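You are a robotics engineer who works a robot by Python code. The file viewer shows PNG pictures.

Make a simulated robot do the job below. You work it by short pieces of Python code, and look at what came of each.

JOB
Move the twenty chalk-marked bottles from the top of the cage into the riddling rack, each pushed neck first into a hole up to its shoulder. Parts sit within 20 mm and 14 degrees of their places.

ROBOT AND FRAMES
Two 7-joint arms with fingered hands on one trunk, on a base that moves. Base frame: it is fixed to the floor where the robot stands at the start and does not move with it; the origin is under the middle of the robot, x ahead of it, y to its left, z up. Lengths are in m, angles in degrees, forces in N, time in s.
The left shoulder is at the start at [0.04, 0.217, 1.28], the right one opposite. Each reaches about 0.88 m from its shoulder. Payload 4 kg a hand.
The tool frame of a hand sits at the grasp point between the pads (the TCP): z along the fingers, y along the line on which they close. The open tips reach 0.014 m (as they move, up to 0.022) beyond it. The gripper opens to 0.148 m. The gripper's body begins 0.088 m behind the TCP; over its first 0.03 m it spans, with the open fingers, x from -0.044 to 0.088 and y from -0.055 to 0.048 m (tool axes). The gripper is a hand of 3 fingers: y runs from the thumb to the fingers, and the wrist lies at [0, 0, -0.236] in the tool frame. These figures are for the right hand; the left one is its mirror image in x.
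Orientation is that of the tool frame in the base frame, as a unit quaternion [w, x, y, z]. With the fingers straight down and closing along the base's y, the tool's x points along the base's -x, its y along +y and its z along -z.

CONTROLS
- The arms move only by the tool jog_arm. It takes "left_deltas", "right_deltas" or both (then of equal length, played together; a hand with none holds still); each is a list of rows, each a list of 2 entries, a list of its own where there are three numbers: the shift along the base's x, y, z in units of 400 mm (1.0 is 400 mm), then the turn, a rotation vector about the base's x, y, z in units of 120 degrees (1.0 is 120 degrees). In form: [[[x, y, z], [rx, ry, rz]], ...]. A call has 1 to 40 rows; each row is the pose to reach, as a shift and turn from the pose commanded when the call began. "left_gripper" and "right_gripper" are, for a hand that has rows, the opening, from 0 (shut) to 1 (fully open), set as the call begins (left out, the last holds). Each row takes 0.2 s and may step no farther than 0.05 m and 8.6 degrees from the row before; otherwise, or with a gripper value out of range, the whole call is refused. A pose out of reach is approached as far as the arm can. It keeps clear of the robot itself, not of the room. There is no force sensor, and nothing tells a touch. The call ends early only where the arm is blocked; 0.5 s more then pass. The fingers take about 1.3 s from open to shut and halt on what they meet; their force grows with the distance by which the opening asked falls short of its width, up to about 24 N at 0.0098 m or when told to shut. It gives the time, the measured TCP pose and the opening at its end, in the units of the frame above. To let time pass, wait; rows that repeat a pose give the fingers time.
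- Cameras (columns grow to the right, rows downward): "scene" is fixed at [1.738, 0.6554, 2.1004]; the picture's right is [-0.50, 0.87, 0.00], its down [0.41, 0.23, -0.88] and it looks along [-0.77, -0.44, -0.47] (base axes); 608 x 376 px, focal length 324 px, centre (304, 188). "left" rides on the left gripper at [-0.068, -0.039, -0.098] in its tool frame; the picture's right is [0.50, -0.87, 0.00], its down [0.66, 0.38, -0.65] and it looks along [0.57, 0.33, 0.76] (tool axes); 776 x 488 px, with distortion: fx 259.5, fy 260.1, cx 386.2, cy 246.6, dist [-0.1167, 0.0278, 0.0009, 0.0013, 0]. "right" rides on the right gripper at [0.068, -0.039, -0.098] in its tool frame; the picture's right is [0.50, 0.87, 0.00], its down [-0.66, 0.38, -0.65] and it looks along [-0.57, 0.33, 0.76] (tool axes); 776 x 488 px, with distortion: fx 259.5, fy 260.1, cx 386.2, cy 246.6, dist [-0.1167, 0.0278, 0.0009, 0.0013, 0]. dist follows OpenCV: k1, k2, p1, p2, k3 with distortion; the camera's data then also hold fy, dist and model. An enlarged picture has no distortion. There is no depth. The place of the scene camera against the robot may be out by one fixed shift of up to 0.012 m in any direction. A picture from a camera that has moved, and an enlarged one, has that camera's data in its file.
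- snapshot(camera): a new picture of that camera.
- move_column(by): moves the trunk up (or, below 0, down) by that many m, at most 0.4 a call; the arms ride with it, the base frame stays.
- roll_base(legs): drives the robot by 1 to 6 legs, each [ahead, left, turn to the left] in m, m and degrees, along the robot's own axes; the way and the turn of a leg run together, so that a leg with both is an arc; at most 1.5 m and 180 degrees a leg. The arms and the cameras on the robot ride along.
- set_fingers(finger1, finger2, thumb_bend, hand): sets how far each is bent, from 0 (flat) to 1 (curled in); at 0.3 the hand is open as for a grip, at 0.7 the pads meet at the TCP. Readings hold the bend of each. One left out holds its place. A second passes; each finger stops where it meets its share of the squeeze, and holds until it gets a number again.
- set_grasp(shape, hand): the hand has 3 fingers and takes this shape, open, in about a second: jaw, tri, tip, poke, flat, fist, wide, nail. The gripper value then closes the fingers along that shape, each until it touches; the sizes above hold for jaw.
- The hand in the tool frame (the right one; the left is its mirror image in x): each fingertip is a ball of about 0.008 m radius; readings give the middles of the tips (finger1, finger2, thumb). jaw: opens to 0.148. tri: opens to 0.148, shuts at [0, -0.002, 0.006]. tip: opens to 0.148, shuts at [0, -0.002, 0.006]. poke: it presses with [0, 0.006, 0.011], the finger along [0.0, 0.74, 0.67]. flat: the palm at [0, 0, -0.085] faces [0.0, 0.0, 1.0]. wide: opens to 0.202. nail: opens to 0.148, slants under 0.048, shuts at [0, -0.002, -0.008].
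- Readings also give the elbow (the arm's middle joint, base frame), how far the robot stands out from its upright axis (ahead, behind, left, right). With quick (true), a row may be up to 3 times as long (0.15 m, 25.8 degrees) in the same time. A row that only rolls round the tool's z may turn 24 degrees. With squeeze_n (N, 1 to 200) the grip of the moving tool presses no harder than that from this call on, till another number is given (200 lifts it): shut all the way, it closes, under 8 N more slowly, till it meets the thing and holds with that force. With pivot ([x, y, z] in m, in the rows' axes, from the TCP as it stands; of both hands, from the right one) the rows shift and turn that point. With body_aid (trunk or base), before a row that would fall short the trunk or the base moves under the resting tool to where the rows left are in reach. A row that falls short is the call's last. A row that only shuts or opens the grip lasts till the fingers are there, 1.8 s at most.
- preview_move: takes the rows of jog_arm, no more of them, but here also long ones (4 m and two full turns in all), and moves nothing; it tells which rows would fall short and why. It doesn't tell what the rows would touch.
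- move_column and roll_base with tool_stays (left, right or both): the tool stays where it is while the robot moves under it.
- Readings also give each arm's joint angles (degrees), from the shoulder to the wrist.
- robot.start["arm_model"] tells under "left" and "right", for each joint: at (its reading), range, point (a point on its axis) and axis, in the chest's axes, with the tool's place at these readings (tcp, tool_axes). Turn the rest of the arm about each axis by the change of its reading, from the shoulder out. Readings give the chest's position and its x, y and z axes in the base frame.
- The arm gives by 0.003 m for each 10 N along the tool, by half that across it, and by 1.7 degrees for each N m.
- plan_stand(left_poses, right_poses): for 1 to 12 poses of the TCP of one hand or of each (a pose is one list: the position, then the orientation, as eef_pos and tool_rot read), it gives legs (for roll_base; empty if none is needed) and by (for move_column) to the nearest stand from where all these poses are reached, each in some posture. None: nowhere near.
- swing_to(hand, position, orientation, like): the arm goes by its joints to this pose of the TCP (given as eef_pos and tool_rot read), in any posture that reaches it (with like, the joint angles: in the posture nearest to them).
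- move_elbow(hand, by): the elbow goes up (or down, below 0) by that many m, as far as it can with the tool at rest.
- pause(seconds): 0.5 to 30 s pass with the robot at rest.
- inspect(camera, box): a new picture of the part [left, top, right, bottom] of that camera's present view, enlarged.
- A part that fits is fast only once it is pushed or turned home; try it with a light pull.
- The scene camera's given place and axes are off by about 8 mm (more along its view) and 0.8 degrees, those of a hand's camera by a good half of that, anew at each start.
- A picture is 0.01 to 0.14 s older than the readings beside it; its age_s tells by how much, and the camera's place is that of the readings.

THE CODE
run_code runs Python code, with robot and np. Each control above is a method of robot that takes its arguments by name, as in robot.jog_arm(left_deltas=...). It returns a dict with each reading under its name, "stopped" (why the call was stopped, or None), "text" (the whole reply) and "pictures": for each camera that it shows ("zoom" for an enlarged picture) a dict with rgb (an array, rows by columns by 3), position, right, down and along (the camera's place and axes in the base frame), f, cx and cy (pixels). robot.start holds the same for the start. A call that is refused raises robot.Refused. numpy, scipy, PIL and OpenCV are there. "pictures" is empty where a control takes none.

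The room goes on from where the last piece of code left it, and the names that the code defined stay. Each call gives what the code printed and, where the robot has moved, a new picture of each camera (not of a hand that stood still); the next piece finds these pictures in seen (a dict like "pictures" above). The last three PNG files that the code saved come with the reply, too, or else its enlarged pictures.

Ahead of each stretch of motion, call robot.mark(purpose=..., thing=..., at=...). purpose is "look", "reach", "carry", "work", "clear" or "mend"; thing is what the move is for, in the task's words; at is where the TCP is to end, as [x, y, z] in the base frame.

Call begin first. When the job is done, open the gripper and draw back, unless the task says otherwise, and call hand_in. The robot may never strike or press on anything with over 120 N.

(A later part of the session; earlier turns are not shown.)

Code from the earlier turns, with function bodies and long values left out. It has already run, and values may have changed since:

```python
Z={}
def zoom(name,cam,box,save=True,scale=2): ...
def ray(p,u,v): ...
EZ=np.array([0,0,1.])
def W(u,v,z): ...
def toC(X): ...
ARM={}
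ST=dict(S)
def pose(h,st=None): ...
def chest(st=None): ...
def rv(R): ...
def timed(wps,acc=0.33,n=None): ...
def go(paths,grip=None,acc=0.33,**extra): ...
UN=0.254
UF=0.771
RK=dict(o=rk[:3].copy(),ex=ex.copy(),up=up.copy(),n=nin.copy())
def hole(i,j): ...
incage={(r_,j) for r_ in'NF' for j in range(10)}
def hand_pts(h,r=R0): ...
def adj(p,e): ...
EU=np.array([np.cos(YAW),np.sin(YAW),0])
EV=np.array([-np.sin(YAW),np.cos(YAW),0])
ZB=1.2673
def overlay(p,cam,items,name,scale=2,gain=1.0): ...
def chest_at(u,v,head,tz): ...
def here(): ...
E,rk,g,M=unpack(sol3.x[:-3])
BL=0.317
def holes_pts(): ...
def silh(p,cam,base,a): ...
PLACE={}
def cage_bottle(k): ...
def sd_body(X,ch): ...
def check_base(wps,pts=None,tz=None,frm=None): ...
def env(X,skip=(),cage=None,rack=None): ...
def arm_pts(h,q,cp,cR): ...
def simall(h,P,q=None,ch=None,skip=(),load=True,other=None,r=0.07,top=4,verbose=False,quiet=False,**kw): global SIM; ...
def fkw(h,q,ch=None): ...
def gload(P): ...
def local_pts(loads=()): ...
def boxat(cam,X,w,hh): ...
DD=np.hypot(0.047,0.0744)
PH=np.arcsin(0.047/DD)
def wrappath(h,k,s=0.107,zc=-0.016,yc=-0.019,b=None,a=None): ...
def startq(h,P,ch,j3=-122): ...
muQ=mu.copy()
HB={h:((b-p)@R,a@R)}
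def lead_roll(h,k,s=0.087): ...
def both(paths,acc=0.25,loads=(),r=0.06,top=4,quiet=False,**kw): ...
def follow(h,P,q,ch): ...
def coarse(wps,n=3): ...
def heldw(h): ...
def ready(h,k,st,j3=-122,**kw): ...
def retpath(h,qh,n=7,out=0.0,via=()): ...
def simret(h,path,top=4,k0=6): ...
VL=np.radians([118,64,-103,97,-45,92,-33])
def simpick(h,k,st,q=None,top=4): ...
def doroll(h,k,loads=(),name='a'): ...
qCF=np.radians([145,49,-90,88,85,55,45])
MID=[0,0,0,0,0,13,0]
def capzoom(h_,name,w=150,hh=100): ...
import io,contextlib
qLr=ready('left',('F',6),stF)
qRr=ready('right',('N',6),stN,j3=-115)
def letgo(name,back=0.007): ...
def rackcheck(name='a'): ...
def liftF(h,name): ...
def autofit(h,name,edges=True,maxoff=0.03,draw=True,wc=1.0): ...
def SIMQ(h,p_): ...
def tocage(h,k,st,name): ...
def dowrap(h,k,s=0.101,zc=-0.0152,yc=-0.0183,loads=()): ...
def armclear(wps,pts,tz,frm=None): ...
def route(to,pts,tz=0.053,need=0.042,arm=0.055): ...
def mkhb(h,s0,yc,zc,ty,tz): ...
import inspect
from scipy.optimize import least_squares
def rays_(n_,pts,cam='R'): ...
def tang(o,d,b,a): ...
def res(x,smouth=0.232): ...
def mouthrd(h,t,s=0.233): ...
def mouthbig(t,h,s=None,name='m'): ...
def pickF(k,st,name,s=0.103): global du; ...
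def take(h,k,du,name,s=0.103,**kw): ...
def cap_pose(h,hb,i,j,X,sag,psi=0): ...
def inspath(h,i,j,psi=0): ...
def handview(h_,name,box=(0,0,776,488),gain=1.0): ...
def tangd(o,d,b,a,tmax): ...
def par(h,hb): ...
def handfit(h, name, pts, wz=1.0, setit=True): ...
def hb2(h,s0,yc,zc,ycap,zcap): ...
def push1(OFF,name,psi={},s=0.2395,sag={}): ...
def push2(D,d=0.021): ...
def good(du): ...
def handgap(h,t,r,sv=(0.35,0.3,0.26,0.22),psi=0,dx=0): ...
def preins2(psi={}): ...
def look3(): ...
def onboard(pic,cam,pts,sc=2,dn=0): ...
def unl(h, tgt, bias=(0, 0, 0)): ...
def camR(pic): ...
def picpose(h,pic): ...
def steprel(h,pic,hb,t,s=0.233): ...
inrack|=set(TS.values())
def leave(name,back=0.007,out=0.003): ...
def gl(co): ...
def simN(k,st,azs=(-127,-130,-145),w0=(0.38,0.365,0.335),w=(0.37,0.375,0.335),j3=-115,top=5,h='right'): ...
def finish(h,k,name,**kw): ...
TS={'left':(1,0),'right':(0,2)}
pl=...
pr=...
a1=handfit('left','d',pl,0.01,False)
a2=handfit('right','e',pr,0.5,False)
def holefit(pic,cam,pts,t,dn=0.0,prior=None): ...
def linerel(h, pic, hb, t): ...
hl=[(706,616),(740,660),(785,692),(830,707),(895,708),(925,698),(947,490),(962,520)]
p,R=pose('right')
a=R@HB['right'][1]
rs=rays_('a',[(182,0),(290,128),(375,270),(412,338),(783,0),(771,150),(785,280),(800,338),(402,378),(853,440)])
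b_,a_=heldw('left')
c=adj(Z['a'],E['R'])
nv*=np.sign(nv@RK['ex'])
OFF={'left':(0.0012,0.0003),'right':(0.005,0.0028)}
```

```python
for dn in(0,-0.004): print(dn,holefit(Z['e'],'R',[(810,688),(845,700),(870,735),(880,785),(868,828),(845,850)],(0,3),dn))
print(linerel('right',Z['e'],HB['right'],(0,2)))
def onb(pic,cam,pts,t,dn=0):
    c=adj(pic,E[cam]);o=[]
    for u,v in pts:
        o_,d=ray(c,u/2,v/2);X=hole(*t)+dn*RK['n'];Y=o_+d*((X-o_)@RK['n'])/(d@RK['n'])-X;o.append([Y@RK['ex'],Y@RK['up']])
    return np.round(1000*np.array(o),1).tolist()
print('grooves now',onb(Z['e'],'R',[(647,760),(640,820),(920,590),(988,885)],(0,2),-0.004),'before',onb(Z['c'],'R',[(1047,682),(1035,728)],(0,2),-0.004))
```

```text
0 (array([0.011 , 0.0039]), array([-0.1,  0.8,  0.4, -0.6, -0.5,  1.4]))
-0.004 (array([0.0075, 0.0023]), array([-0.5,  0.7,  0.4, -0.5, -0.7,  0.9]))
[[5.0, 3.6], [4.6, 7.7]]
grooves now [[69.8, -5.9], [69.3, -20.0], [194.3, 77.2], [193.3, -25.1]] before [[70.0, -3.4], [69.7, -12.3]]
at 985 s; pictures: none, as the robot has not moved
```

```python
push2({'left':(0.0003,0.0003),'right':(0.0,-0.0003)},d=0.0195)
```

```text
left C [-0.763   0.9361  0.8562] err(tool) mm [-4.7  0.5  1.7] deg [ 0.22  0.12 -0.46] w 0.0759 q [74.9, 15.5, -97.2, 47.7, 72.0, 98.6, 30.1] elb [-0.8801  0.5783  0.7428] t 989.7
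right C [-0.482   0.8604  0.7238] err(tool) mm [ 7.9 -3.2  3.1] deg [ 0.07 -0.67  0.68] w 0.0761 q [55.7, 11.4, -84.7, 48.1, 46.8, 111.5, 16.9] elb [-0.339   0.5421  0.6353] t 989.7
cap vs hole mm (right, up, in) [ 5.6  7.4 90.3] axis deg [0.7 3.1]
cap vs hole mm (right, up, in) [ 0.7  8.7 90.9] axis deg [-0.9  2.6]
[-0.5772, 0.2361, 0.8393] [-0.5765, 0.2431, 0.8385]
at 991 s; pictures: scene, right, left, oa.png
```

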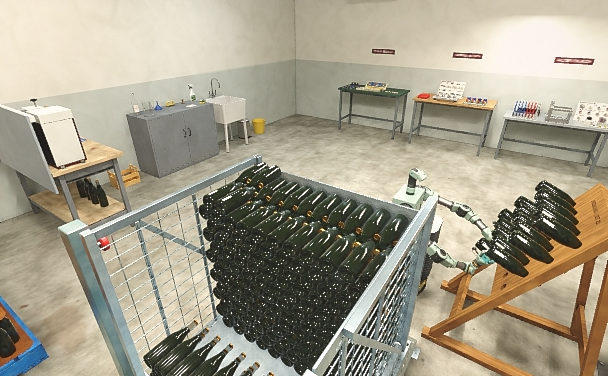

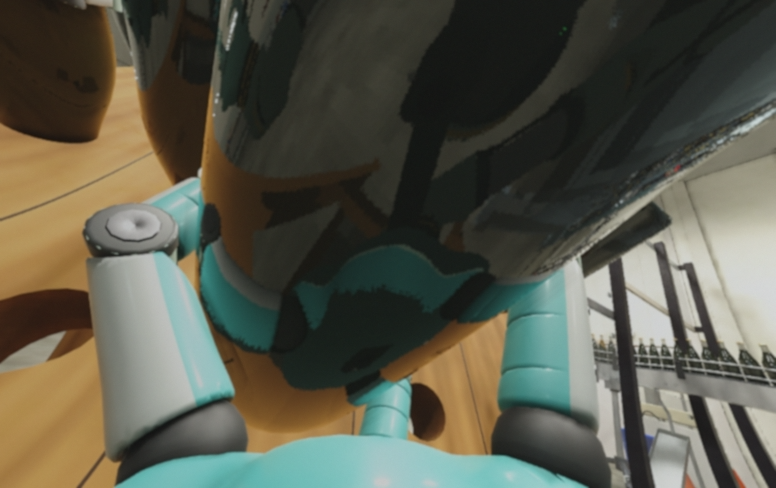

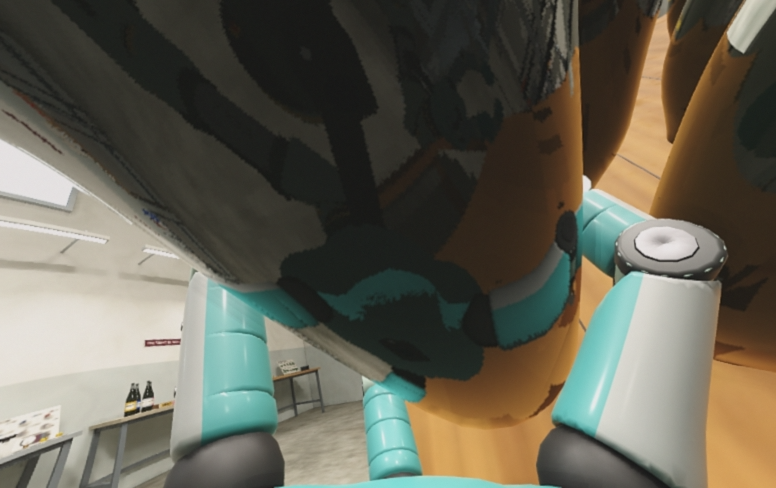

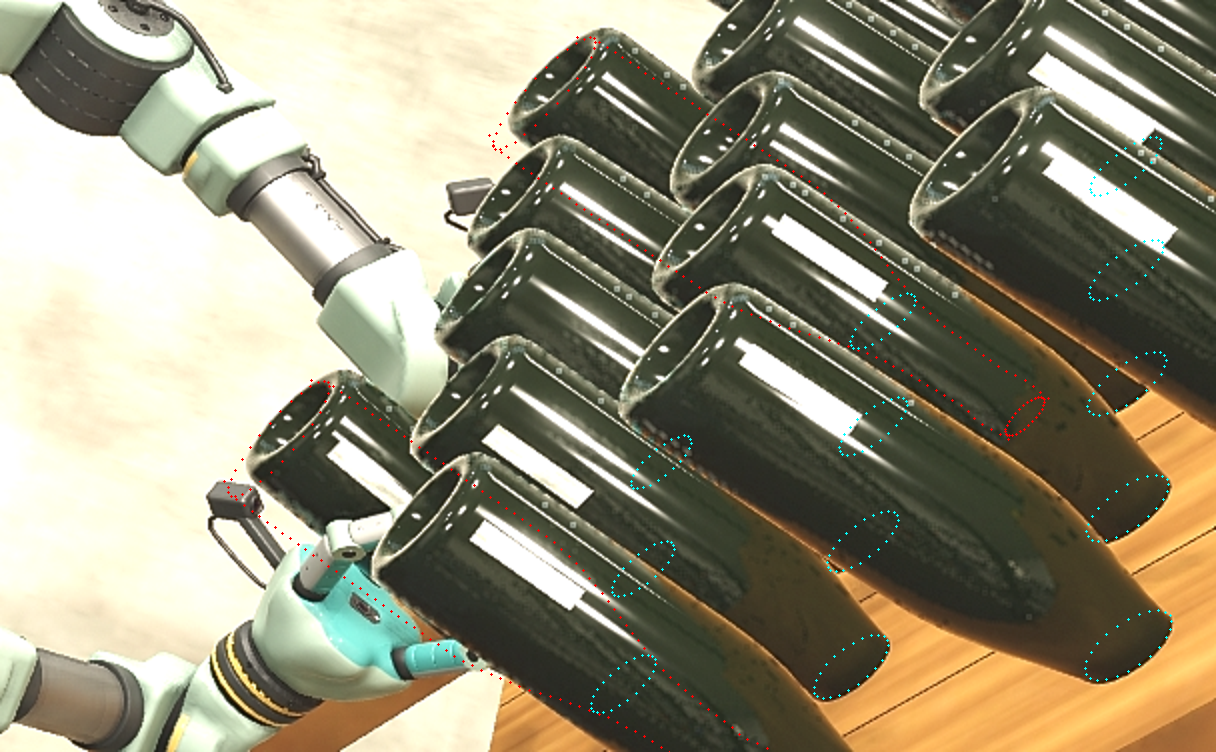

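```python
inrack|=set(TS.values())
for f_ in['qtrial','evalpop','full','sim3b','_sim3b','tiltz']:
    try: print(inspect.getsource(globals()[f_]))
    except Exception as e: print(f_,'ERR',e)
print(np.round(muQ,4),PH,DD,ZB,UN,UF)
```

```text
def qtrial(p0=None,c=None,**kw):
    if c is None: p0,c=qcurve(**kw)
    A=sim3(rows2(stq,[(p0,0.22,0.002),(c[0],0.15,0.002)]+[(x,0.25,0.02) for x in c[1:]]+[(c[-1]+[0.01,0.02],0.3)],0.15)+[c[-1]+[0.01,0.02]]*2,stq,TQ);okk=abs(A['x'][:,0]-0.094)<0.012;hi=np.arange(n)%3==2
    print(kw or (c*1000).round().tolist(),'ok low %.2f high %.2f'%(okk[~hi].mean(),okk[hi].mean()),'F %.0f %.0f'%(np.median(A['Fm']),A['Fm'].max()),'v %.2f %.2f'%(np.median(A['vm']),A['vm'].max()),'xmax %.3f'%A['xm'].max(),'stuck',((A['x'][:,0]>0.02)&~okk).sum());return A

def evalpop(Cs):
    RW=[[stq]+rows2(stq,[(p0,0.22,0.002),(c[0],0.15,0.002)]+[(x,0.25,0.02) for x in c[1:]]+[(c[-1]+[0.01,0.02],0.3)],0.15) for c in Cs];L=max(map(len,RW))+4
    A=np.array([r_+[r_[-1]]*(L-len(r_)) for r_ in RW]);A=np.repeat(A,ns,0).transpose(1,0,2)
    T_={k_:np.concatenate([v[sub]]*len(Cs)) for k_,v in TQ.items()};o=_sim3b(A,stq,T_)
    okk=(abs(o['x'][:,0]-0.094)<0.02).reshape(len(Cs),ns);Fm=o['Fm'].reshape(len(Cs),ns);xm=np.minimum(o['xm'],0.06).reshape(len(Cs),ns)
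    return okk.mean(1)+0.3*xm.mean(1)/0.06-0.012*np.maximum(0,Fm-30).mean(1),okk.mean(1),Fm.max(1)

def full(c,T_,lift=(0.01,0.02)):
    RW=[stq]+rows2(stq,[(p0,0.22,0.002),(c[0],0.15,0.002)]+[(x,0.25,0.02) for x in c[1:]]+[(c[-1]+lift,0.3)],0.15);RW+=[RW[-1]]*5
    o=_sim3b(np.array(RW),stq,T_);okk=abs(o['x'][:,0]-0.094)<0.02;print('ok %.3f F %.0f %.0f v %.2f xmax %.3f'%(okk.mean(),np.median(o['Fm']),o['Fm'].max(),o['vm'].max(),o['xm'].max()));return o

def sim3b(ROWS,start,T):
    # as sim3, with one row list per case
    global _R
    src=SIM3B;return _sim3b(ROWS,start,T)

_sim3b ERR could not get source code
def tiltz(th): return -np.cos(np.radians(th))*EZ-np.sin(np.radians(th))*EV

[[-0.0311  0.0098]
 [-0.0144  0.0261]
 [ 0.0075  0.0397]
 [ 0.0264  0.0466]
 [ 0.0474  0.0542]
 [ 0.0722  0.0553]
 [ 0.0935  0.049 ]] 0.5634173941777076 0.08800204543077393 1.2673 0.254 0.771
at 991 s; pictures: none, as the robot has not moved
```

```python
print(np.degrees(qCF).round(),MID)
def simF(k,st,doroll_=True,j3=-122,top=4,mid=None,h='left',back=0.085):
    ch=chest_at(*st,0.053);cg=[c for c in incage if c[1]<k[1] or(c[0]=='N' and c[1]==k[1])];mid=MID if mid is None else mid
    if doroll_:
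        q=ready(h,k,st,j3=j3);app,rl=lead_roll(h,k);P=coarse([fkw(h,q,ch)]+app+rl)
        q1=simall(h,P,q=q,ch=ch,load=False,r=0.061,cage=cg,rack=(),quiet=True,top=top);print(k,st,'roll m',SIM['margin'],SIM['err'],'q4min',np.degrees(SIM['Q'])[:,3].min().round(),[(a,b[0]) for a,b in SIM['clear']])
        wp=wrappath(h,k,s=0.1015,zc=-0.0143);P=coarse([rl[-1],(wp[-1][0]+0.075*EZ,wp[-1][1])]+wp)
    else:
        b,a=cage_bottle(k);wp=wrappath(h,k,s=0.1015,zc=-0.0143,b=b,a=a);hv=(wp[-1][0]+0.18*EZ-0.1*EU,wp[-1][1]);q1=startq(h,hv,ch,j3)
        P=coarse([hv,(wp[-1][0]+0.075*EZ,wp[-1][1])]+wp);print(k,st,np.degrees(q1).round())
    q2=simall(h,P,q=q1,ch=ch,load=False,r=0.08,cage=cg,rack=(),quiet=True,top=top);print('   wrap m',SIM['margin'],SIM['err'],SIM['deg'],[(a,b[0]) for a,b in SIM['clear'] if 'hand-low' not in a])
    p,R=wp[-1][:2];hb_=HB[h];HB[h]=mkhb(h,0.102,-0.019,-0.018,0,0)
    try:
        u1=[(p+0.008*EZ,R,0.1,0.002),(p+0.05*EZ-0.012*EU,R,0.4,0.03),(p+0.118*EZ-back*EU-0.02*EV,R,0.8)]
        qa=follow(h,coarse([(p,R)]+u1),q2,ch)[-1];Qs=[qa,(qa+qCF)/2+np.radians(mid),qCF];up=u1+[(*fkw(h,Qs[i]+(Qs[i+1]-Qs[i])*t,ch),0.9) for i in range(2) for t in(1/3,2/3,1)]
        P=timed([(p,R,0.2)]+up,0.25);simall(h,P,q=q2,ch=ch,load=True,r=0.05,cage=cg,rack=(),quiet=True,top=top+3)
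        print('   up m',SIM['margin'],SIM['err'],SIM['deg'],[(a,b[0]) for a,b in SIM['clear'] if 'low' not in a],gload(P) if False else '')
    except Exception as e: print('   up ERR',e)
    finally: HB[h]=hb_
for st in((-0.05,-0.175,-55),(-0.058,-0.175,-60),(-0.05,-0.175,-60),(-0.065,-0.175,-65)):
    try: simF(('F',1),st)
    except Exception as e: print(st,'ERR',e)
for st in((-0.05,-0.18,-60),(-0.058,-0.18,-65),(-0.05,-0.18,-65),(-0.06,-0.18,-72)):
    try: simF(('F',0),st,False)
    except Exception as e: print(st,'ERR',e)
```

```text
[145.  49. -90.  88.  85.  55.  45.] [0, 0, 0, 0, 0, 13, 0]
('F', 1) (-0.05, -0.175, -55) roll m (20.2, 3, 11) 0.0001 q4min 24.0 [('hand-F0', -0.005), ('arm-gate', 0.027), ('hand-lowF', 0.033), ('hand-N1', 0.046)]
   wrap m (12.6, 3, 0) 0.0001 [132, 63, -127, 70, -115, 120, -74] [('arm-gate', 0.027), ('hand-stack', 0.049)]
   up m (19.9, 3, 3) 0.0001 [137, 48, -78, 88, 83, 47, 46] [('arm-gate', 0.027), ('bot-stack', 0.035), ('hand-stack', 0.053)] 
('F', 1) (-0.058, -0.175, -60) roll m (19.3, 3, 11) 0.0001 q4min 33.0 [('hand-F0', -0.005), ('arm-gate', 0.028), ('hand-lowF', 0.033), ('hand-N1', 0.046)]
   wrap m (10.8, 3, 0) 0.0001 [137, 70, -129, 71, -123, 127, -78] [('arm-gate', 0.026), ('hand-stack', 0.049)]
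   up m (13.3, 6, 7) 0.0001 [139, 49, -80, 88, 83, 49, 46] [('arm-gate', 0.026), ('bot-stack', 0.035), ('hand-stack', 0.053)] 
('F', 1) (-0.05, -0.175, -60) roll m (18.9, 3, 11) 0.0001 q4min 38.0 [('hand-F0', -0.005), ('arm-gate', 0.022), ('hand-lowF', 0.033), ('hand-N1', 0.046)]
   wrap m (10.2, 3, 0) 0.0001 [138, 71, -129, 74, -124, 127, -77] [('arm-gate', 0.022), ('hand-stack', 0.049)]
   up m (13.1, 6, 7) 0.0001 [140, 49, -82, 88, 84, 50, 46] [('arm-gate', 0.022), ('bot-stack', 0.035), ('hand-stack', 0.053)] 
('F', 1) (-0.065, -0.175, -65) roll m (18.2, 3, 11) 0.0001 q4min 38.0 [('hand-F0', -0.005), ('arm-gate', 0.028), ('hand-lowF', 0.033), ('hand-N1', 0.046)]
   wrap m (7.9, 3, 0) 0.0001 [145, 78, -130, 72, -136, 136, -85] [('arm-gate', 0.021), ('hand-stack', 0.049)]
   up m (2.1, 6, 8) 0.0001 [136, 48, -75, 88, 82, 46, 46] [('arm-gate', 0.022), ('bot-stack', 0.036), ('hand-stack', 0.053)] 
('F', 0) (-0.05, -0.18, -60) [ 135.   34. -123.   43. -123.  149.  -88.]
   wrap m (0.0, 4, 3) 0.2359 [95, 17, -132, 2, -132, 163, -151] [('arm-railR', -0.008), ('arm-gate', 0.01), ('arm-N0', 0.036)]
   up ERR 'NoneType' object is not subscriptable
('F', 0) (-0.058, -0.18, -65) [ 138.   42. -123.   48. -131.  154.  -89.]
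   wrap m (16.1, 6, 0) 0.0001 [114, 52, -109, 45, -125, 127, -78] [('arm-gate', 0.024), ('hand-railR', 0.037)]
   up m (18.1, 6, 8) 0.0001 [112, 33, -27, 88, 42, 12, 81] [('bot-N0', 0.0), ('arm-gate', 0.024), ('bot-stack', 0.036), ('hand-railR', 0.038)] 
('F', 0) (-0.05, -0.18, -65) [ 139.   42. -123.   51. -129.  152.  -86.]
   wrap m (17.2, 6, 0) 0.0001 [115, 53, -109, 49, -124, 126, -75] [('arm-gate', 0.019), ('hand-railR', 0.037)]
   up m (18.8, 6, 8) 0.0001 [112, 34, -29, 88, 47, 13, 75] [('bot-N0', 0.0), ('arm-gate', 0.019), ('bot-stack', 0.036), ('hand-railR', 0.038)] 
('F', 0) (-0.06, -0.18, -72) [ 146.   52. -125.   56. -144.  164.  -93.]
   wrap m (7.0, 6, 0) 0.0001 [118, 64, -105, 54, -136, 133, -79] [('arm-gate', 0.022), ('hand-railR', 0.037)]
   up m (10.8, 6, 8) 0.0001 [113, 35, -31, 88, 53, 15, 70] [('bot-N0', 0.0), ('arm-gate', 0.022), ('bot-stack', 0.035), ('hand-railR', 0.038)]
at 991 s; pictures: none, as the robot has not moved
```

```python
for st,j3 in(((-0.052,-0.177,-57),-116),((-0.052,-0.177,-57),-110),((-0.055,-0.177,-59),-112)):
    try: simF(('F',1),st,j3=j3)
    except Exception as e: print(st,'ERR',e)
```

```text
('F', 1) (-0.052, -0.177, -57) roll m (23.4, 3, 11) 0.0001 q4min 30.0 [('hand-F0', -0.005), ('arm-gate', 0.026), ('hand-lowF', 0.033), ('hand-N1', 0.046)]
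   wrap m (15.0, 3, 0) 0.0001 [132, 67, -125, 71, -120, 124, -76] [('arm-gate', 0.026), ('hand-stack', 0.049)]
   up m (17.9, 6, 8) 0.0001 [138, 49, -79, 88, 83, 48, 46] [('arm-gate', 0.026), ('bot-stack', 0.035), ('hand-stack', 0.053)] 
('F', 1) (-0.052, -0.177, -57) roll m (28.5, 4, 2) 0.0001 q4min 30.0 [('hand-F0', -0.005), ('arm-gate', 0.026), ('hand-lowF', 0.033), ('hand-N1', 0.046)]
   wrap m (20.6, 3, 0) 0.0 [129, 68, -120, 71, -124, 127, -78] [('arm-gate', 0.026), ('hand-stack', 0.049)]
   up m (16.5, 6, 7) 0.0001 [137, 48, -77, 88, 83, 47, 46] [('arm-gate', 0.026), ('bot-stack', 0.035), ('hand-stack', 0.053)] 
('F', 1) (-0.055, -0.177, -59) roll m (26.8, 3, 11) 0.0001 q4min 33.0 [('hand-F0', -0.005), ('arm-gate', 0.027), ('hand-lowF', 0.033), ('hand-N1', 0.046)]
   wrap m (17.3, 3, 0) 0.0001 [133, 70, -123, 71, -126, 128, -79] [('arm-gate', 0.025), ('hand-stack', 0.049)]
   up m (13.7, 6, 7) 0.0001 [138, 49, -79, 88, 83, 48, 46] [('arm-gate', 0.025), ('bot-stack', 0.035), ('hand-stack', 0.053)]
at 991 s; pictures: none, as the robot has not moved
```

```python
def planret(kF,kN,stF,stN,j3L=-122,qL=None,qRt=None):
    global qLr,qRr
    qLr=ready('left',kF,stF,j3=j3L) if qL is None else qL;qRr=ready('right',kN,stN,j3=-115,dz=0.09) if qRt is None else qRt;print(np.degrees(qLr).round(),np.degrees(qRr).round())
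    pL=retpath('left',qLr,n=4,out=0.003,via=[VL]);pR=retpath('right',qRr,out=0.003);okk=True
    for h_,p_ in(('left',pL),('right',pR)):
        simret(h_,p_,k0=12);okk&=SIM['clear'][0][1][0]>0.025 and SIM['err']<1e-3
    both({'left':pL,'right':pR},acc=0.3,r=0.075,top=3,skip=tuple(TS.values()))
    print({k_:v for k_,v in SIM['res'].items() if 'other' in k_})
    if qL is None: simpick('left',kF,stF,q=np.radians(SIMQ('left',pL)));simpick('right',kN,stN,q=np.radians(SIMQ('right',pR)))
    return okk
stF=(-0.052,-0.177,-57);stN=(-0.042,-0.175,-15)
print(planret(('F',1),('N',1),stF,stN,j3L=-114))
```

```text
[ 136.   39. -115.   48. -107.  130.  -71.] [ 146.   26. -114.   91. -103.  135.   79.]
{'deg': [135, 40, -113, 48, -110, 131, -71], 'err': 0.0, 'margin': (32.8, 6, 26), 'dq': 8, 'n': 27, 'elb': [-1.02, 0.44, 1.05], 'clear': [('hand-r10', (0.093, 21, 20)), ('arm-r10', (0.12, 6, 9)), ('hand-r11', (0.144, 0, 23)), ('hand-r20', (0.16, 22, 20))]}
{'deg': [148, 25, -116, 91, -101, 132, 80], 'err': 0.0001, 'margin': (22.2, 1, 29), 'dq': 4, 'n': 30, 'elb': [-0.25, 0.43, 1.12], 'clear': [('hand-r02', (-0.024, 7, 33)), ('arm-r02', (-0.021, 7, 9)), ('hand-r12', (0.033, 12, 33)), ('arm-r12', (0.035, 12, 9))]}
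{'deg': [135, 40, -113, 48, -110, 131, -71], 'err': 0.0001, 'margin': (32.9, 6, 41), 'dq': 13, 'n': 42, 'elb': [-1.02, 0.44, 1.05], 'clear': [('hand-r11', (0.012, 3, 20)), ('hand-board', (0.052, 0, 0)), ('arm-board', (0.064, 0, 9))]}
{'deg': [148, 25, -116, 91, -101, 132, 80], 'err': 0.0001, 'margin': (22.2, 1, 41), 'dq': 16, 'n': 42, 'elb': [-0.25, 0.43, 1.12], 'clear': [('hand-r12', (0.033, 24, 33)), ('arm-r12', (0.035, 24, 9)), ('hand-board', (0.052, 0, 10))]}
{'arm-other': (0.187, 25, 9), 'hand-other': (0.116, 20, 11)}
(-0.052, -0.177, -57) margins [35, 63, 22, 28, 41, 34, 89] end [131, 67, -123, 71, -122, 126, -77] [('gate', 0.026), ('stack', 0.099), ('body', 0.155), ('F0', 0.162)]
(-0.042, -0.175, -15) margins [28, 37, 34, 38, 59, 37, 45] end [115, 15, -94, 102, -98, 106, 127] [('railR', 0.079), ('body', 0.082), ('N0', 0.115), ('gate', 0.142)]
False
at 991 s; pictures: none, as the robot has not moved
```

```python
def qclear(h,q,ch,H,other=None):
    p,R=fkw(h,q,ch);A=arm_pts(h,q,*ch);X=np.vstack([A[3:],np.column_stack([p+H[:,:3]@R.T,H[:,3]])])
    m=min((d-X[:,3]).min() for d in env(X[:,:3],skip=('low',),cage=()).values());n_=len(A)-3
    m=min(m,(sd_body(X[n_:,:3],ch)-X[n_:,3]).min()-0.01)
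    return m
def findvia(h,qh,via=(),out=0.003,need=0.045,it=250,seed=0):
    p,R=pose(h);w=retpath(h,qh,out=out)[:3];ch=chest();q0=follow(h,coarse([(p,R)]+w),np.radians(ST[h+'_joint angles']),ch)[-1]
    q1=via[0] if len(via) else qh;H=hand_pts(h,0.075)[::2];lim=ARM[h]['lim'];rg_=np.random.default_rng(seed)
    def cost(qv):
        Q=[q0+(qv-q0)*t for t in np.linspace(0.2,1,5)]+[qv+(q1-qv)*t for t in np.linspace(0.12,0.84,7)]
        cl=min(qclear(h,q,ch,H) for q in Q);mg=np.degrees(np.minimum(qv-lim[:,0],lim[:,1]-qv)).min()
        L=sum(np.linalg.norm((b-a)*[1,1,1,1,.6,.6,.4]) for a,b in((q0,qv),(qv,q1)))
        return L+40*max(0,need-cl)+0.05*max(0,18-mg),cl,L
    best=q0+(q1-q0)*0.3;cb=cost(best);sg=0.25
    for i in range(it):
        q=best+sg*rg_.normal(size=7)*(rg_.random(7)<0.5);c_=cost(q)
        if c_[0]<cb[0]: best,cb=q,c_
        sg=max(0.04,sg*0.99)
    print(h,np.degrees(q0).round(),np.degrees(best).round(),np.round(cb,3),'straight',round(np.linalg.norm((q1-q0)*[1,1,1,1,.6,.6,.4]),2));return best
import time;t0=time.time();VR=findvia('right',qRr);print(time.time()-t0)
pR=retpath('right',qRr,n=4,out=0.003,via=[VR]);simret('right',pR,k0=12)
```

```text
right [ 37.  30. -82.  96.  31. 114. -13.] [ 78.  21. -91. 106. -20. 104.  32.] [2.616 0.045 2.616] straight 2.53
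5.136090278625488
{'deg': [153, 23, -125, 91, -91, 124, 81], 'err': 0.0, 'margin': (17.1, 1, 30), 'dq': 4, 'n': 31, 'elb': [-0.26, 0.41, 1.14], 'clear': [('hand-r02', (0.041, 7, 33)), ('arm-r02', (0.043, 6, 9)), ('hand-body', (0.064, 9, 20)), ('hand-r12', (0.084, 14, 33))]}
at 991 s; pictures: none, as the robot has not moved
```

```python
def leave2(name,pathf,back=0.006):
    if letgo(name,back): r=go(pathf(),acc=0.3)
    rackcheck()
def checkret(paths):
    okk=True
    for h_,p_ in paths.items():
        simret(h_,p_,k0=12);okk&=SIM['clear'][0][1][0]>0.025 and SIM['err']<1e-3
    both(paths,acc=0.3,r=0.075,top=3,skip=tuple(TS.values()));return okk
pf=lambda:{'left':retpath('left',qLr,n=4,out=0.003,via=[VL]),'right':retpath('right',qRr,n=4,out=0.003,via=[VR])}
okk=checkret(pf());simpick('right',('N',1),stN,q=np.radians(SIMQ('right',pf()['right'])))
if okk: leave2('bottles 15 and 16',pf)
```

```text
{'deg': [135, 40, -113, 48, -110, 131, -71], 'err': 0.0, 'margin': (32.8, 6, 26), 'dq': 8, 'n': 27, 'elb': [-1.02, 0.44, 1.05], 'clear': [('hand-r10', (0.093, 21, 20)), ('arm-r10', (0.12, 6, 9)), ('hand-r11', (0.144, 0, 23)), ('hand-r20', (0.16, 22, 20))]}
{'deg': [153, 23, -125, 91, -91, 124, 81], 'err': 0.0, 'margin': (17.1, 1, 30), 'dq': 4, 'n': 31, 'elb': [-0.26, 0.41, 1.14], 'clear': [('hand-r02', (0.041, 7, 33)), ('arm-r02', (0.043, 6, 9)), ('hand-body', (0.064, 9, 20)), ('hand-r12', (0.084, 14, 33))]}
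{'deg': [135, 40, -113, 48, -110, 131, -71], 'err': 0.0001, 'margin': (32.9, 6, 42), 'dq': 13, 'n': 43, 'elb': [-1.02, 0.44, 1.05], 'clear': [('hand-r11', (0.013, 3, 20)), ('hand-board', (0.052, 0, 0)), ('arm-board', (0.064, 0, 9))]}
{'deg': [153, 23, -125, 91, -91, 124, 81], 'err': 0.0001, 'margin': (17.1, 1, 42), 'dq': 16, 'n': 43, 'elb': [-0.26, 0.41, 1.14], 'clear': [('hand-board', (0.052, 0, 10)), ('hand-body', (0.064, 21, 20)), ('hand-r12', (0.074, 0, 0))]}
(-0.042, -0.175, -15) margins [22, 34, 23, 38, 70, 47, 44] end [125, 13, -107, 102, -85, 92, 128] [('body', 0.076), ('railR', 0.122), ('N0', 0.155), ('gate', 0.17)]
left C [-0.7605  0.9345  0.8535] err(tool) mm [ 1.3 -1.9  0.6] deg [ 0.36 -0.28 -0.  ] w 0.135 q [74.7, 16.1, -96.7, 49.5, 71.0, 99.6, 27.9] elb [-0.8875  0.5755  0.7411] t 993.0
right C [-0.4822  0.8588  0.7178] err(tool) mm [ 0.5 -3.3 -1.1] deg [0.45 0.35 0.34] w 0.1423 q [55.4, 11.0, -84.4, 47.4, 44.7, 113.0, 16.2] elb [-0.3409  0.5429  0.6357] t 993.0
left C [-0.9962  0.7431  0.9568] err(tool) mm [-2.9  1.2 -0.2] deg [0.13 0.27 0.25] w 0.1285 q [136.1, 39.2, -114.6, 46.8, -109.2, 132.4, -73.6] elb [-1.022   0.4454  1.0469] t 1004.6
right C [-0.401   0.6208  0.9389] err(tool) mm [-0.2  2.2 -0.5] deg [ 0.09  0.18 -0.13] w 0.1298 q [152.0, 23.9, -122.6, 91.0, -93.2, 126.2, 79.5] elb [-0.2546  0.4171  1.1366] t 1004.6
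at 1005 s; pictures: scene, right, left, oa.png
```

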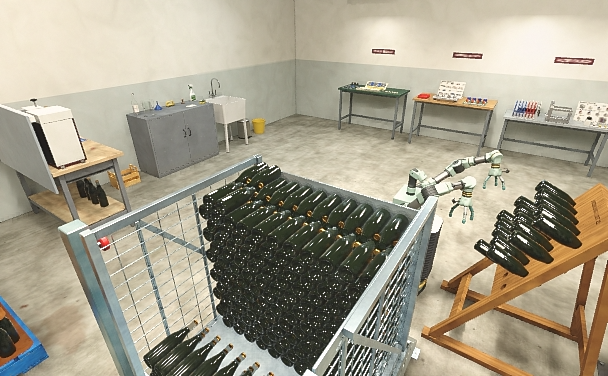

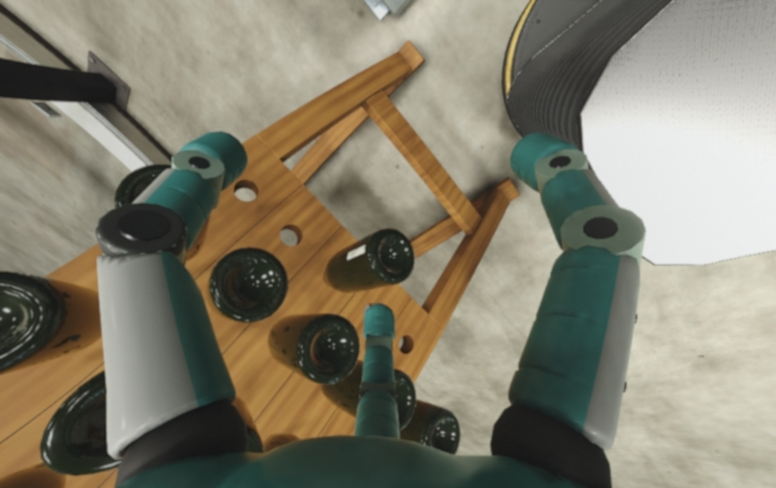

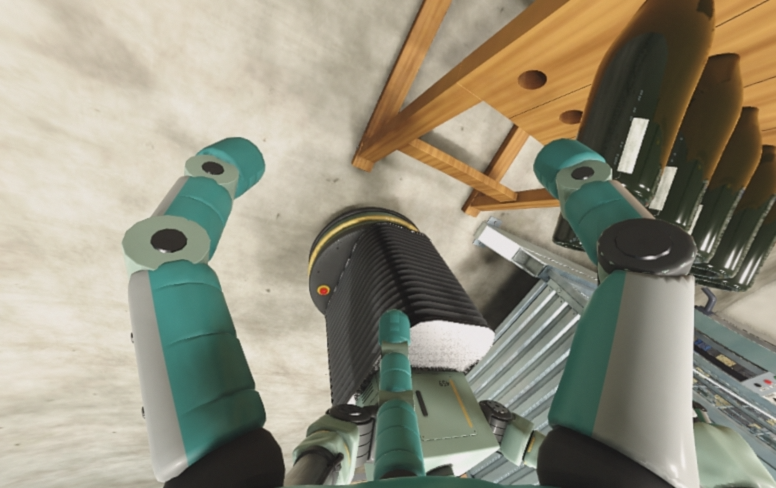

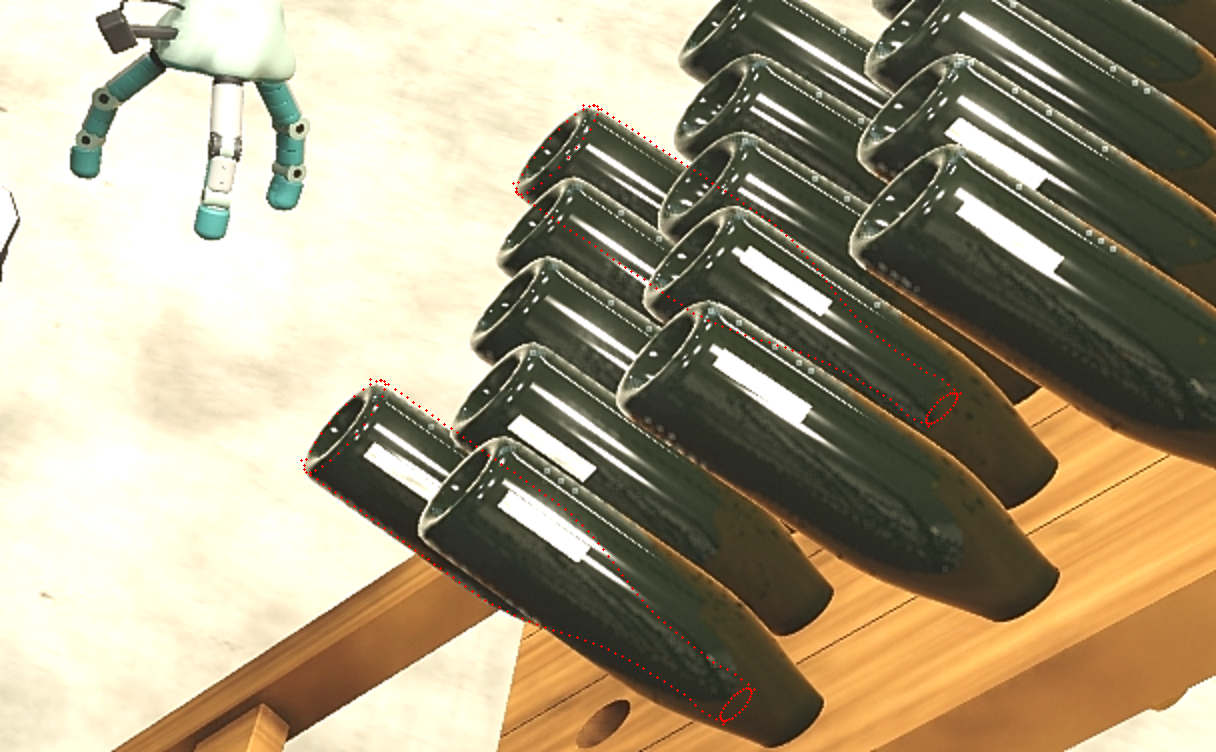

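```python
w=route(stF,local_pts());check_base(w,tz=0.053);ac=armclear(w,local_pts(),0.053);print(ac)
assert ac>0.022
k=('F',1);du=tocage('left',k,stF,'bottle 17')
def simFnow(k,**kw):
    global ready
    r0=ready
    try:
        ready=lambda *a,**k_: np.radians(ST['left_joint angles']);simF(k,here(),**kw)
    finally: ready=r0
simFnow(k)
```

```text
base path [('gate', (0.026, 23)), ('column-gate', (0.041, 23)), ('outR', (0.047, 23)), ('lowN', (0.076, 23)), ('railL', (0.094, 11))]
0.02646568213635983
[[-0.52, 0.2, -20.04], [-0.05, -0.18, -57.0]]
base path [('gate', (0.026, 23)), ('column-gate', (0.041, 23)), ('outR', (0.047, 23)), ('lowN', (0.076, 23)), ('railL', (0.094, 11))]
trunk [-0.408, 0.098] t 1010.0
trunk [-0.504, 0.002] t 1011.8
base (array([-0.0248, -0.1689]), np.float64(-54.884090085931255)) [-0.0372, -0.1645, -58.6] out [0.624, 0.276, 0.508, 0.419] t 1021.1
(np.float64(-0.024792280841311486), np.float64(-0.16889787711688062), np.float64(-54.884090085931255)) [-0.0346 -0.1694  1.3311]
(np.float64(-0.024792280841311486), np.float64(-0.16889787711688062), np.float64(-54.884090085931255)) margins [35, 63, 23, 39, 45, 36, 97] end [130, 65, -122, 77, -119, 123, -70] [('gate', 0.013), ('stack', 0.088), ('body', 0.153), ('F0', 0.162)]
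('F', 1) cap area 0.78 miss 0.9 mm, shift along u 1.9 mm
('F', 1) (np.float64(-0.024792280841311486), np.float64(-0.16889787711688062), np.float64(-54.884090085931255)) roll m (30.1, 3, 11) 0.0001 q4min 41.0 [('hand-F0', -0.005), ('arm-gate', 0.013), ('hand-lowF', 0.033), ('hand-N1', 0.046)]
   wrap m (20.7, 3, 0) 0.0 [130, 65, -121, 77, -119, 124, -70] [('arm-gate', 0.013), ('hand-stack', 0.049)]
   up m (20.8, 6, 7) 0.0001 [138, 49, -79, 88, 83, 48, 46] [('arm-gate', 0.013), ('bot-stack', 0.036), ('hand-stack', 0.053)]
at 1021 s; pictures: scene, right, left, 837_zoom.png
```

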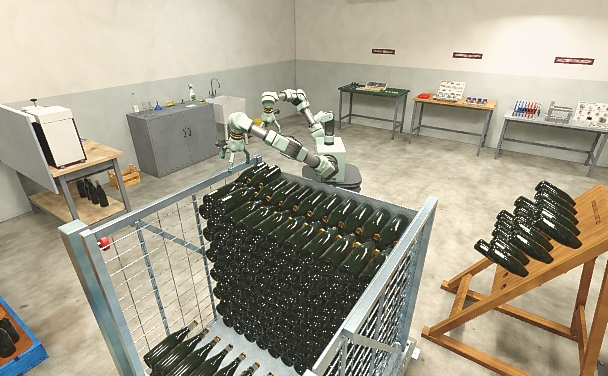

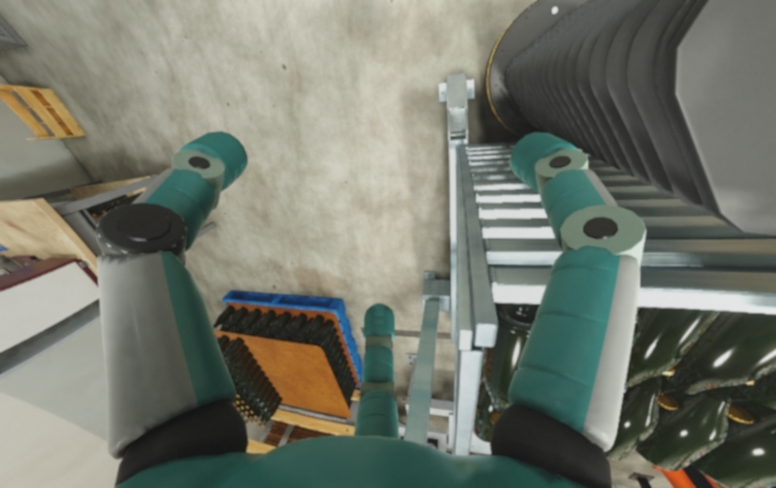

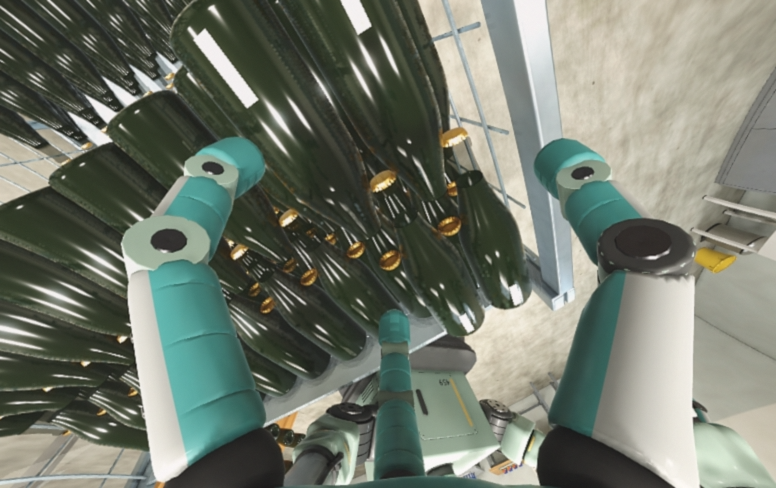

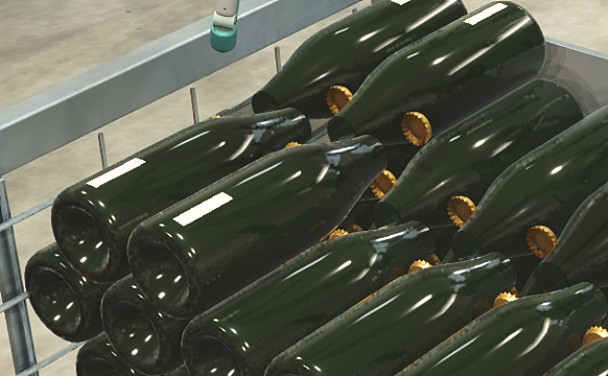

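```python
ch=chest();A=arm_pts('left',np.radians(ST['left_joint angles']),*ch)
with contextlib.redirect_stdout(io.StringIO()):
    zoom('a','scene',boxat('scene',A[0,:3]-0.03*EZ,60,40),save=False);zoom('d','left',[400,60,620,330],save=False);zoom('c','scene',boxat('scene',W(0.5,-0.52,1.29),90,56),save=False)
t=np.linspace(0,1,80)[:,None]
gate=np.vstack([W(0.215,-0.5,1.262)+t*EV*0.9,W(0.25,-0.5,1.262)+t*EV*0.9])
c=adj(Z['a'],E['S']);circ=[]
for a_ in A[:3]:
    d=a_[:3]-c['position'];e1_=np.cross(d,EZ);e1_/=np.linalg.norm(e1_);e2_=np.cross(d,e1_);e2_/=np.linalg.norm(e2_);circ.append(a_[:3]+a_[3]*(np.cos(t*6.283)*e1_+np.sin(t*6.283)*e2_))
overlay(Z['a'],'S',[(gate,(255,0,0)),(np.vstack(circ),(0,255,255))],'oa',scale=2)
rail=np.vstack([W(0.222,v,z)+t*EU*0.7 for v,z in((-0.552,1.335),(-0.58,1.335))]);low=np.vstack([W(0.222,-0.552,z)+t*EU*0.7 for z in(1.29,)])
for n_,cam in(('d','L'),('c','S')):
    overlay(Z[n_],cam,[(rail,(255,0,0)),(low,(0,0,255)),(silh(Z[n_],cam,*cage_bottle(('N',0))),(255,255,0)),(silh(Z[n_],cam,*cage_bottle(('F',0))),(255,255,0))],'o'+n_,scale=2)
print(toC(A[:3,:3]),A[:3,3])
```

```text
[[ 0.1747 -0.0752  1.3317]
 [ 0.2338 -0.0861  1.3736]
 [ 0.2929 -0.0971  1.4156]] [0.07  0.065 0.055]
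at 1021 s; pictures: oa.png, od.png, oc.png
```

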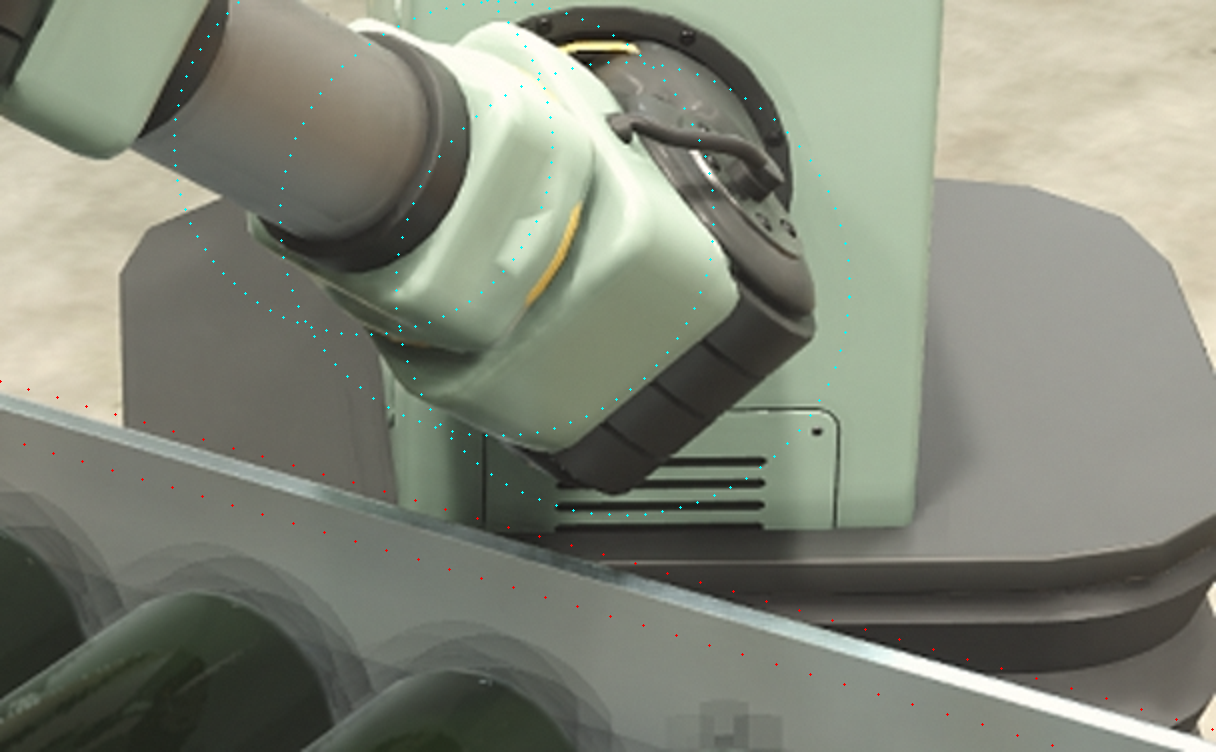

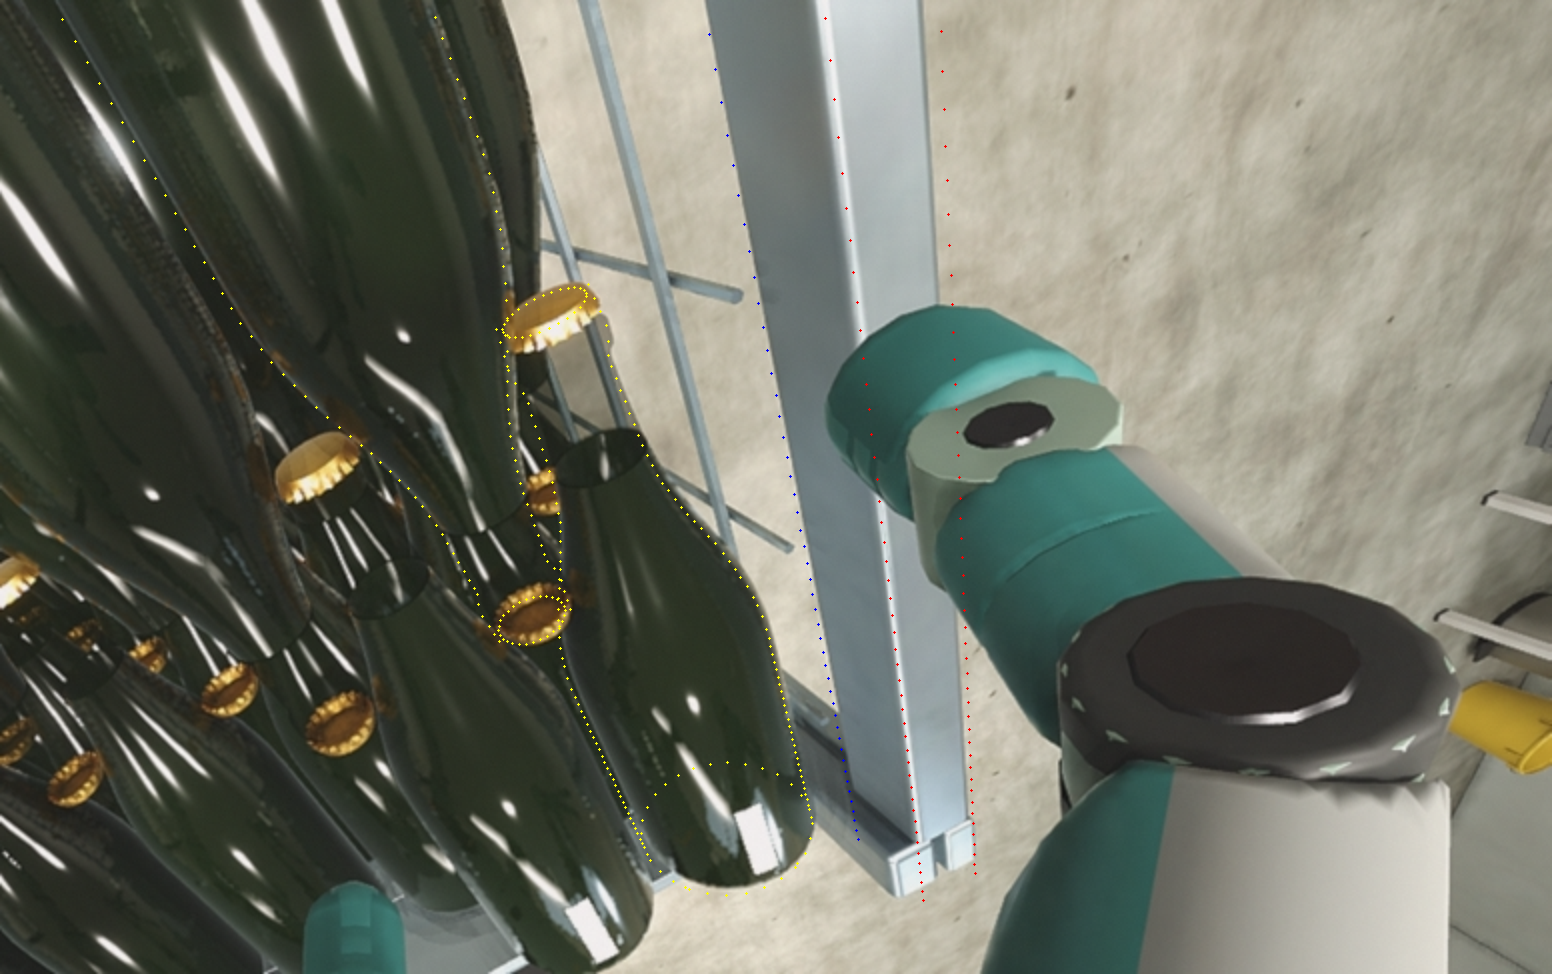

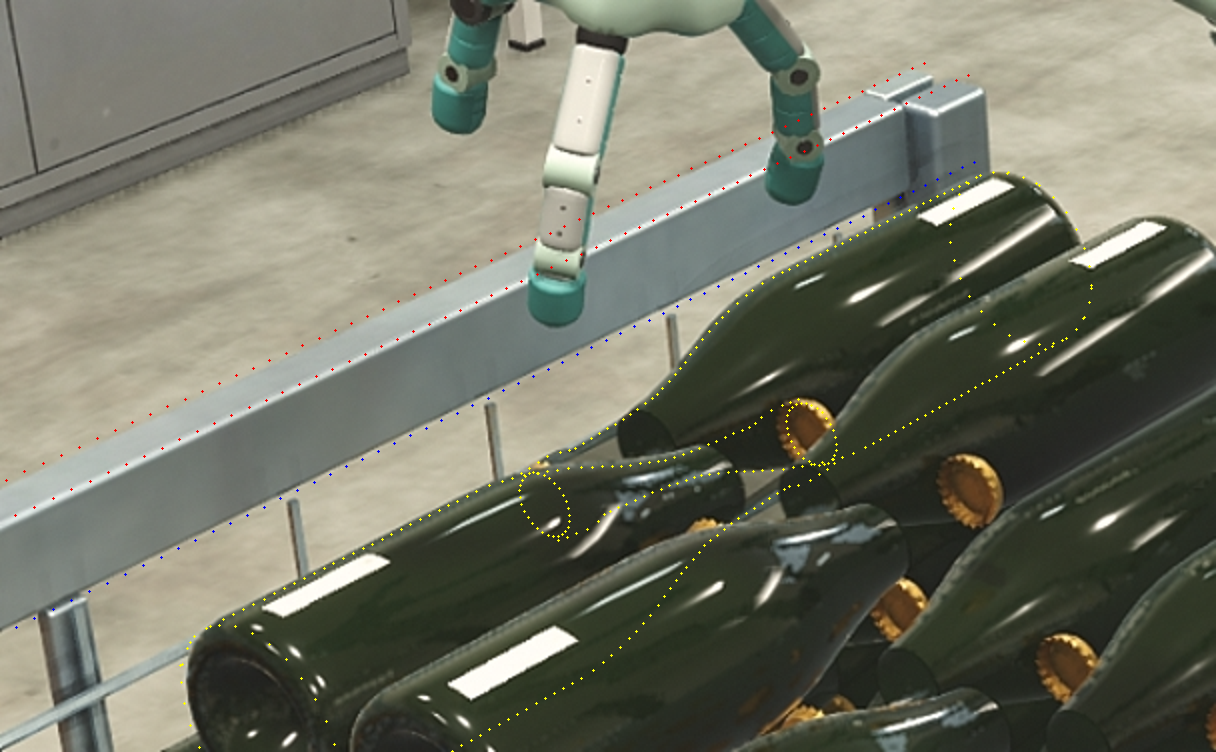

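```python
exec(inspect.getsource(liftF).replace("if 'low' not in k_)>0.015","if 'low' not in k_ and k_!='arm-gate')>0.015 and SIM['res']['arm-gate'][0]>0.009"))
def take(h,k,du,name,s=0.1015,**kw):
    PLACE[k]=(PLACE[k][0]+0.85*du*EU,PLACE[k][1]);dowrap(h,k,s=s,zc=-0.0143 if h=='left' else -0.0155)
    T=np.array(ST[h+'_fingertips']);assert 0.08<ST[h+'_gripper_width']<0.116 and abs(T[0,0]+T[1,0])<0.012 and T[2,1]>-0.077
    return finish(h,k,name,**kw)
du=doroll('left',k,name='b')
if good(du) and take('left',k,du,'bottle 17'): autofit('left','a')
```

```text
{'deg': [135, 58, -117, 64, -113, 125, -75], 'err': 0.0001, 'margin': (29.8, 3, 25), 'dq': 4, 'n': 26, 'elb': [0.51, -0.04, 1.47], 'clear': [('hand-F0', (-0.005, 12, 20)), ('arm-gate', (0.01, 0, 0)), ('hand-lowF', (0.035, 11, 0)), ('hand-N1', (0.046, 11, 1))]}
left C [ 0.671  -0.2911  1.3485] err(tool) mm [ 1.  -2.5  2.6] deg [0.18 0.05 0.04] w 0.107 q [135.6, 58.8, -116.8, 65.6, -112.7, 125.3, -73.4] elb [ 0.5111 -0.0335  1.4713] t 1027.6
('F', 1) cap area 0.78 miss 0.7 mm, shift along u 0.1 mm
{'deg': [131, 65, -121, 77, -119, 124, -70], 'err': 0.0001, 'margin': (21.5, 3, 3), 'dq': 3, 'n': 10, 'elb': [0.52, -0.01, 1.43], 'clear': [('hand-F1', (0.002, 9, 23)), ('hand-lowF', (0.004, 9, 10)), ('arm-gate', (0.009, 0, 0)), ('hand-lowN', (0.047, 9, 0))]}
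left C [ 0.6696 -0.2398  1.2522] err(tool) mm [ 0.9 -3.6  2.8] deg [0.06 0.05 0.17] w 0.1441 q [132.2, 65.5, -122.8, 78.0, -118.6, 123.8, -69.5] elb [ 0.5173 -0.0049  1.4364] t 1030.0
left C [ 0.6694 -0.2395  1.2524] err(tool) mm [ 1.2 -3.3  2.6] deg [-0.16  0.18  0.06] w 0.0996 q [132.2, 65.4, -122.9, 77.9, -118.7, 123.9, -69.6] elb [ 0.5173 -0.0049  1.4364] t 1032.6
  tips [[-0.0431, 0.0257, 0.0058], [0.044, 0.0259, 0.0065], [-0.0005, -0.0747, 0.0059]] [0.47, 0.47, 0.37]
s 0.059 r 0.0484 dir [-0.    0.9  -0.43] [-0.    0.9   0.43]
s 0.146 r 0.0488 dir [ 0.    0.9  -0.43] [-0.    0.9   0.44]
s 0.101 r 0.0605 dir [ 0.   -0.94 -0.35] [-0.   -0.94  0.35]
[-0.0002 -0.0179 -0.015 ]
0.002 0.0819 [[-0.0278, 0.0254, 0.0045], [0.028, 0.0244, 0.0032], [0.0, -0.0673, 0.0039]] [0.55, 0.55, 0.43] [ 0.6702 -0.2407  1.2509] 1034.6
{'deg': [139, 49, -80, 88, 83, 49, 46], 'err': 0.0001, 'margin': (20.9, 6, 7), 'dq': 9, 'n': 34, 'elb': [0.48, -0.07, 1.53], 'clear': [('bot-lowF', (-0.003, 0, 0)), ('hand-lowF', (0.005, 0, 0)), ('arm-gate', (0.009, 33, 0)), ('bot-lowN', (0.025, 0, 3)), ('bot-stack', (0.03, 0, 0)), ('hand-stack', (0.05, 0, 20)), ('arm-lowN', (0.056, 33, 0))]}
   thumb 0.35 fingers 0.23 axial -1.00..-0.00
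Traceback (most recent call last):
  File "code322", line 7, in <module>
    if good(du) and take('left',k,du,'bottle 17'): autofit('left','a')
                    ~~~~^^^^^^^^^^^^^^^^^^^^^^^^^
  File "code322", line 5, in take
    return finish(h,k,name,**kw)
  File "code305", line 6, in finish
    return (liftF if k[0]=='F' else liftN)(h,name,**kw)
           ~~~~~~~~~~~~~~~~~~~~~~~~~~~~~~~^^^^^^^^^^^^^
AssertionError
at 1035 s; pictures: scene, left, o2.png
```

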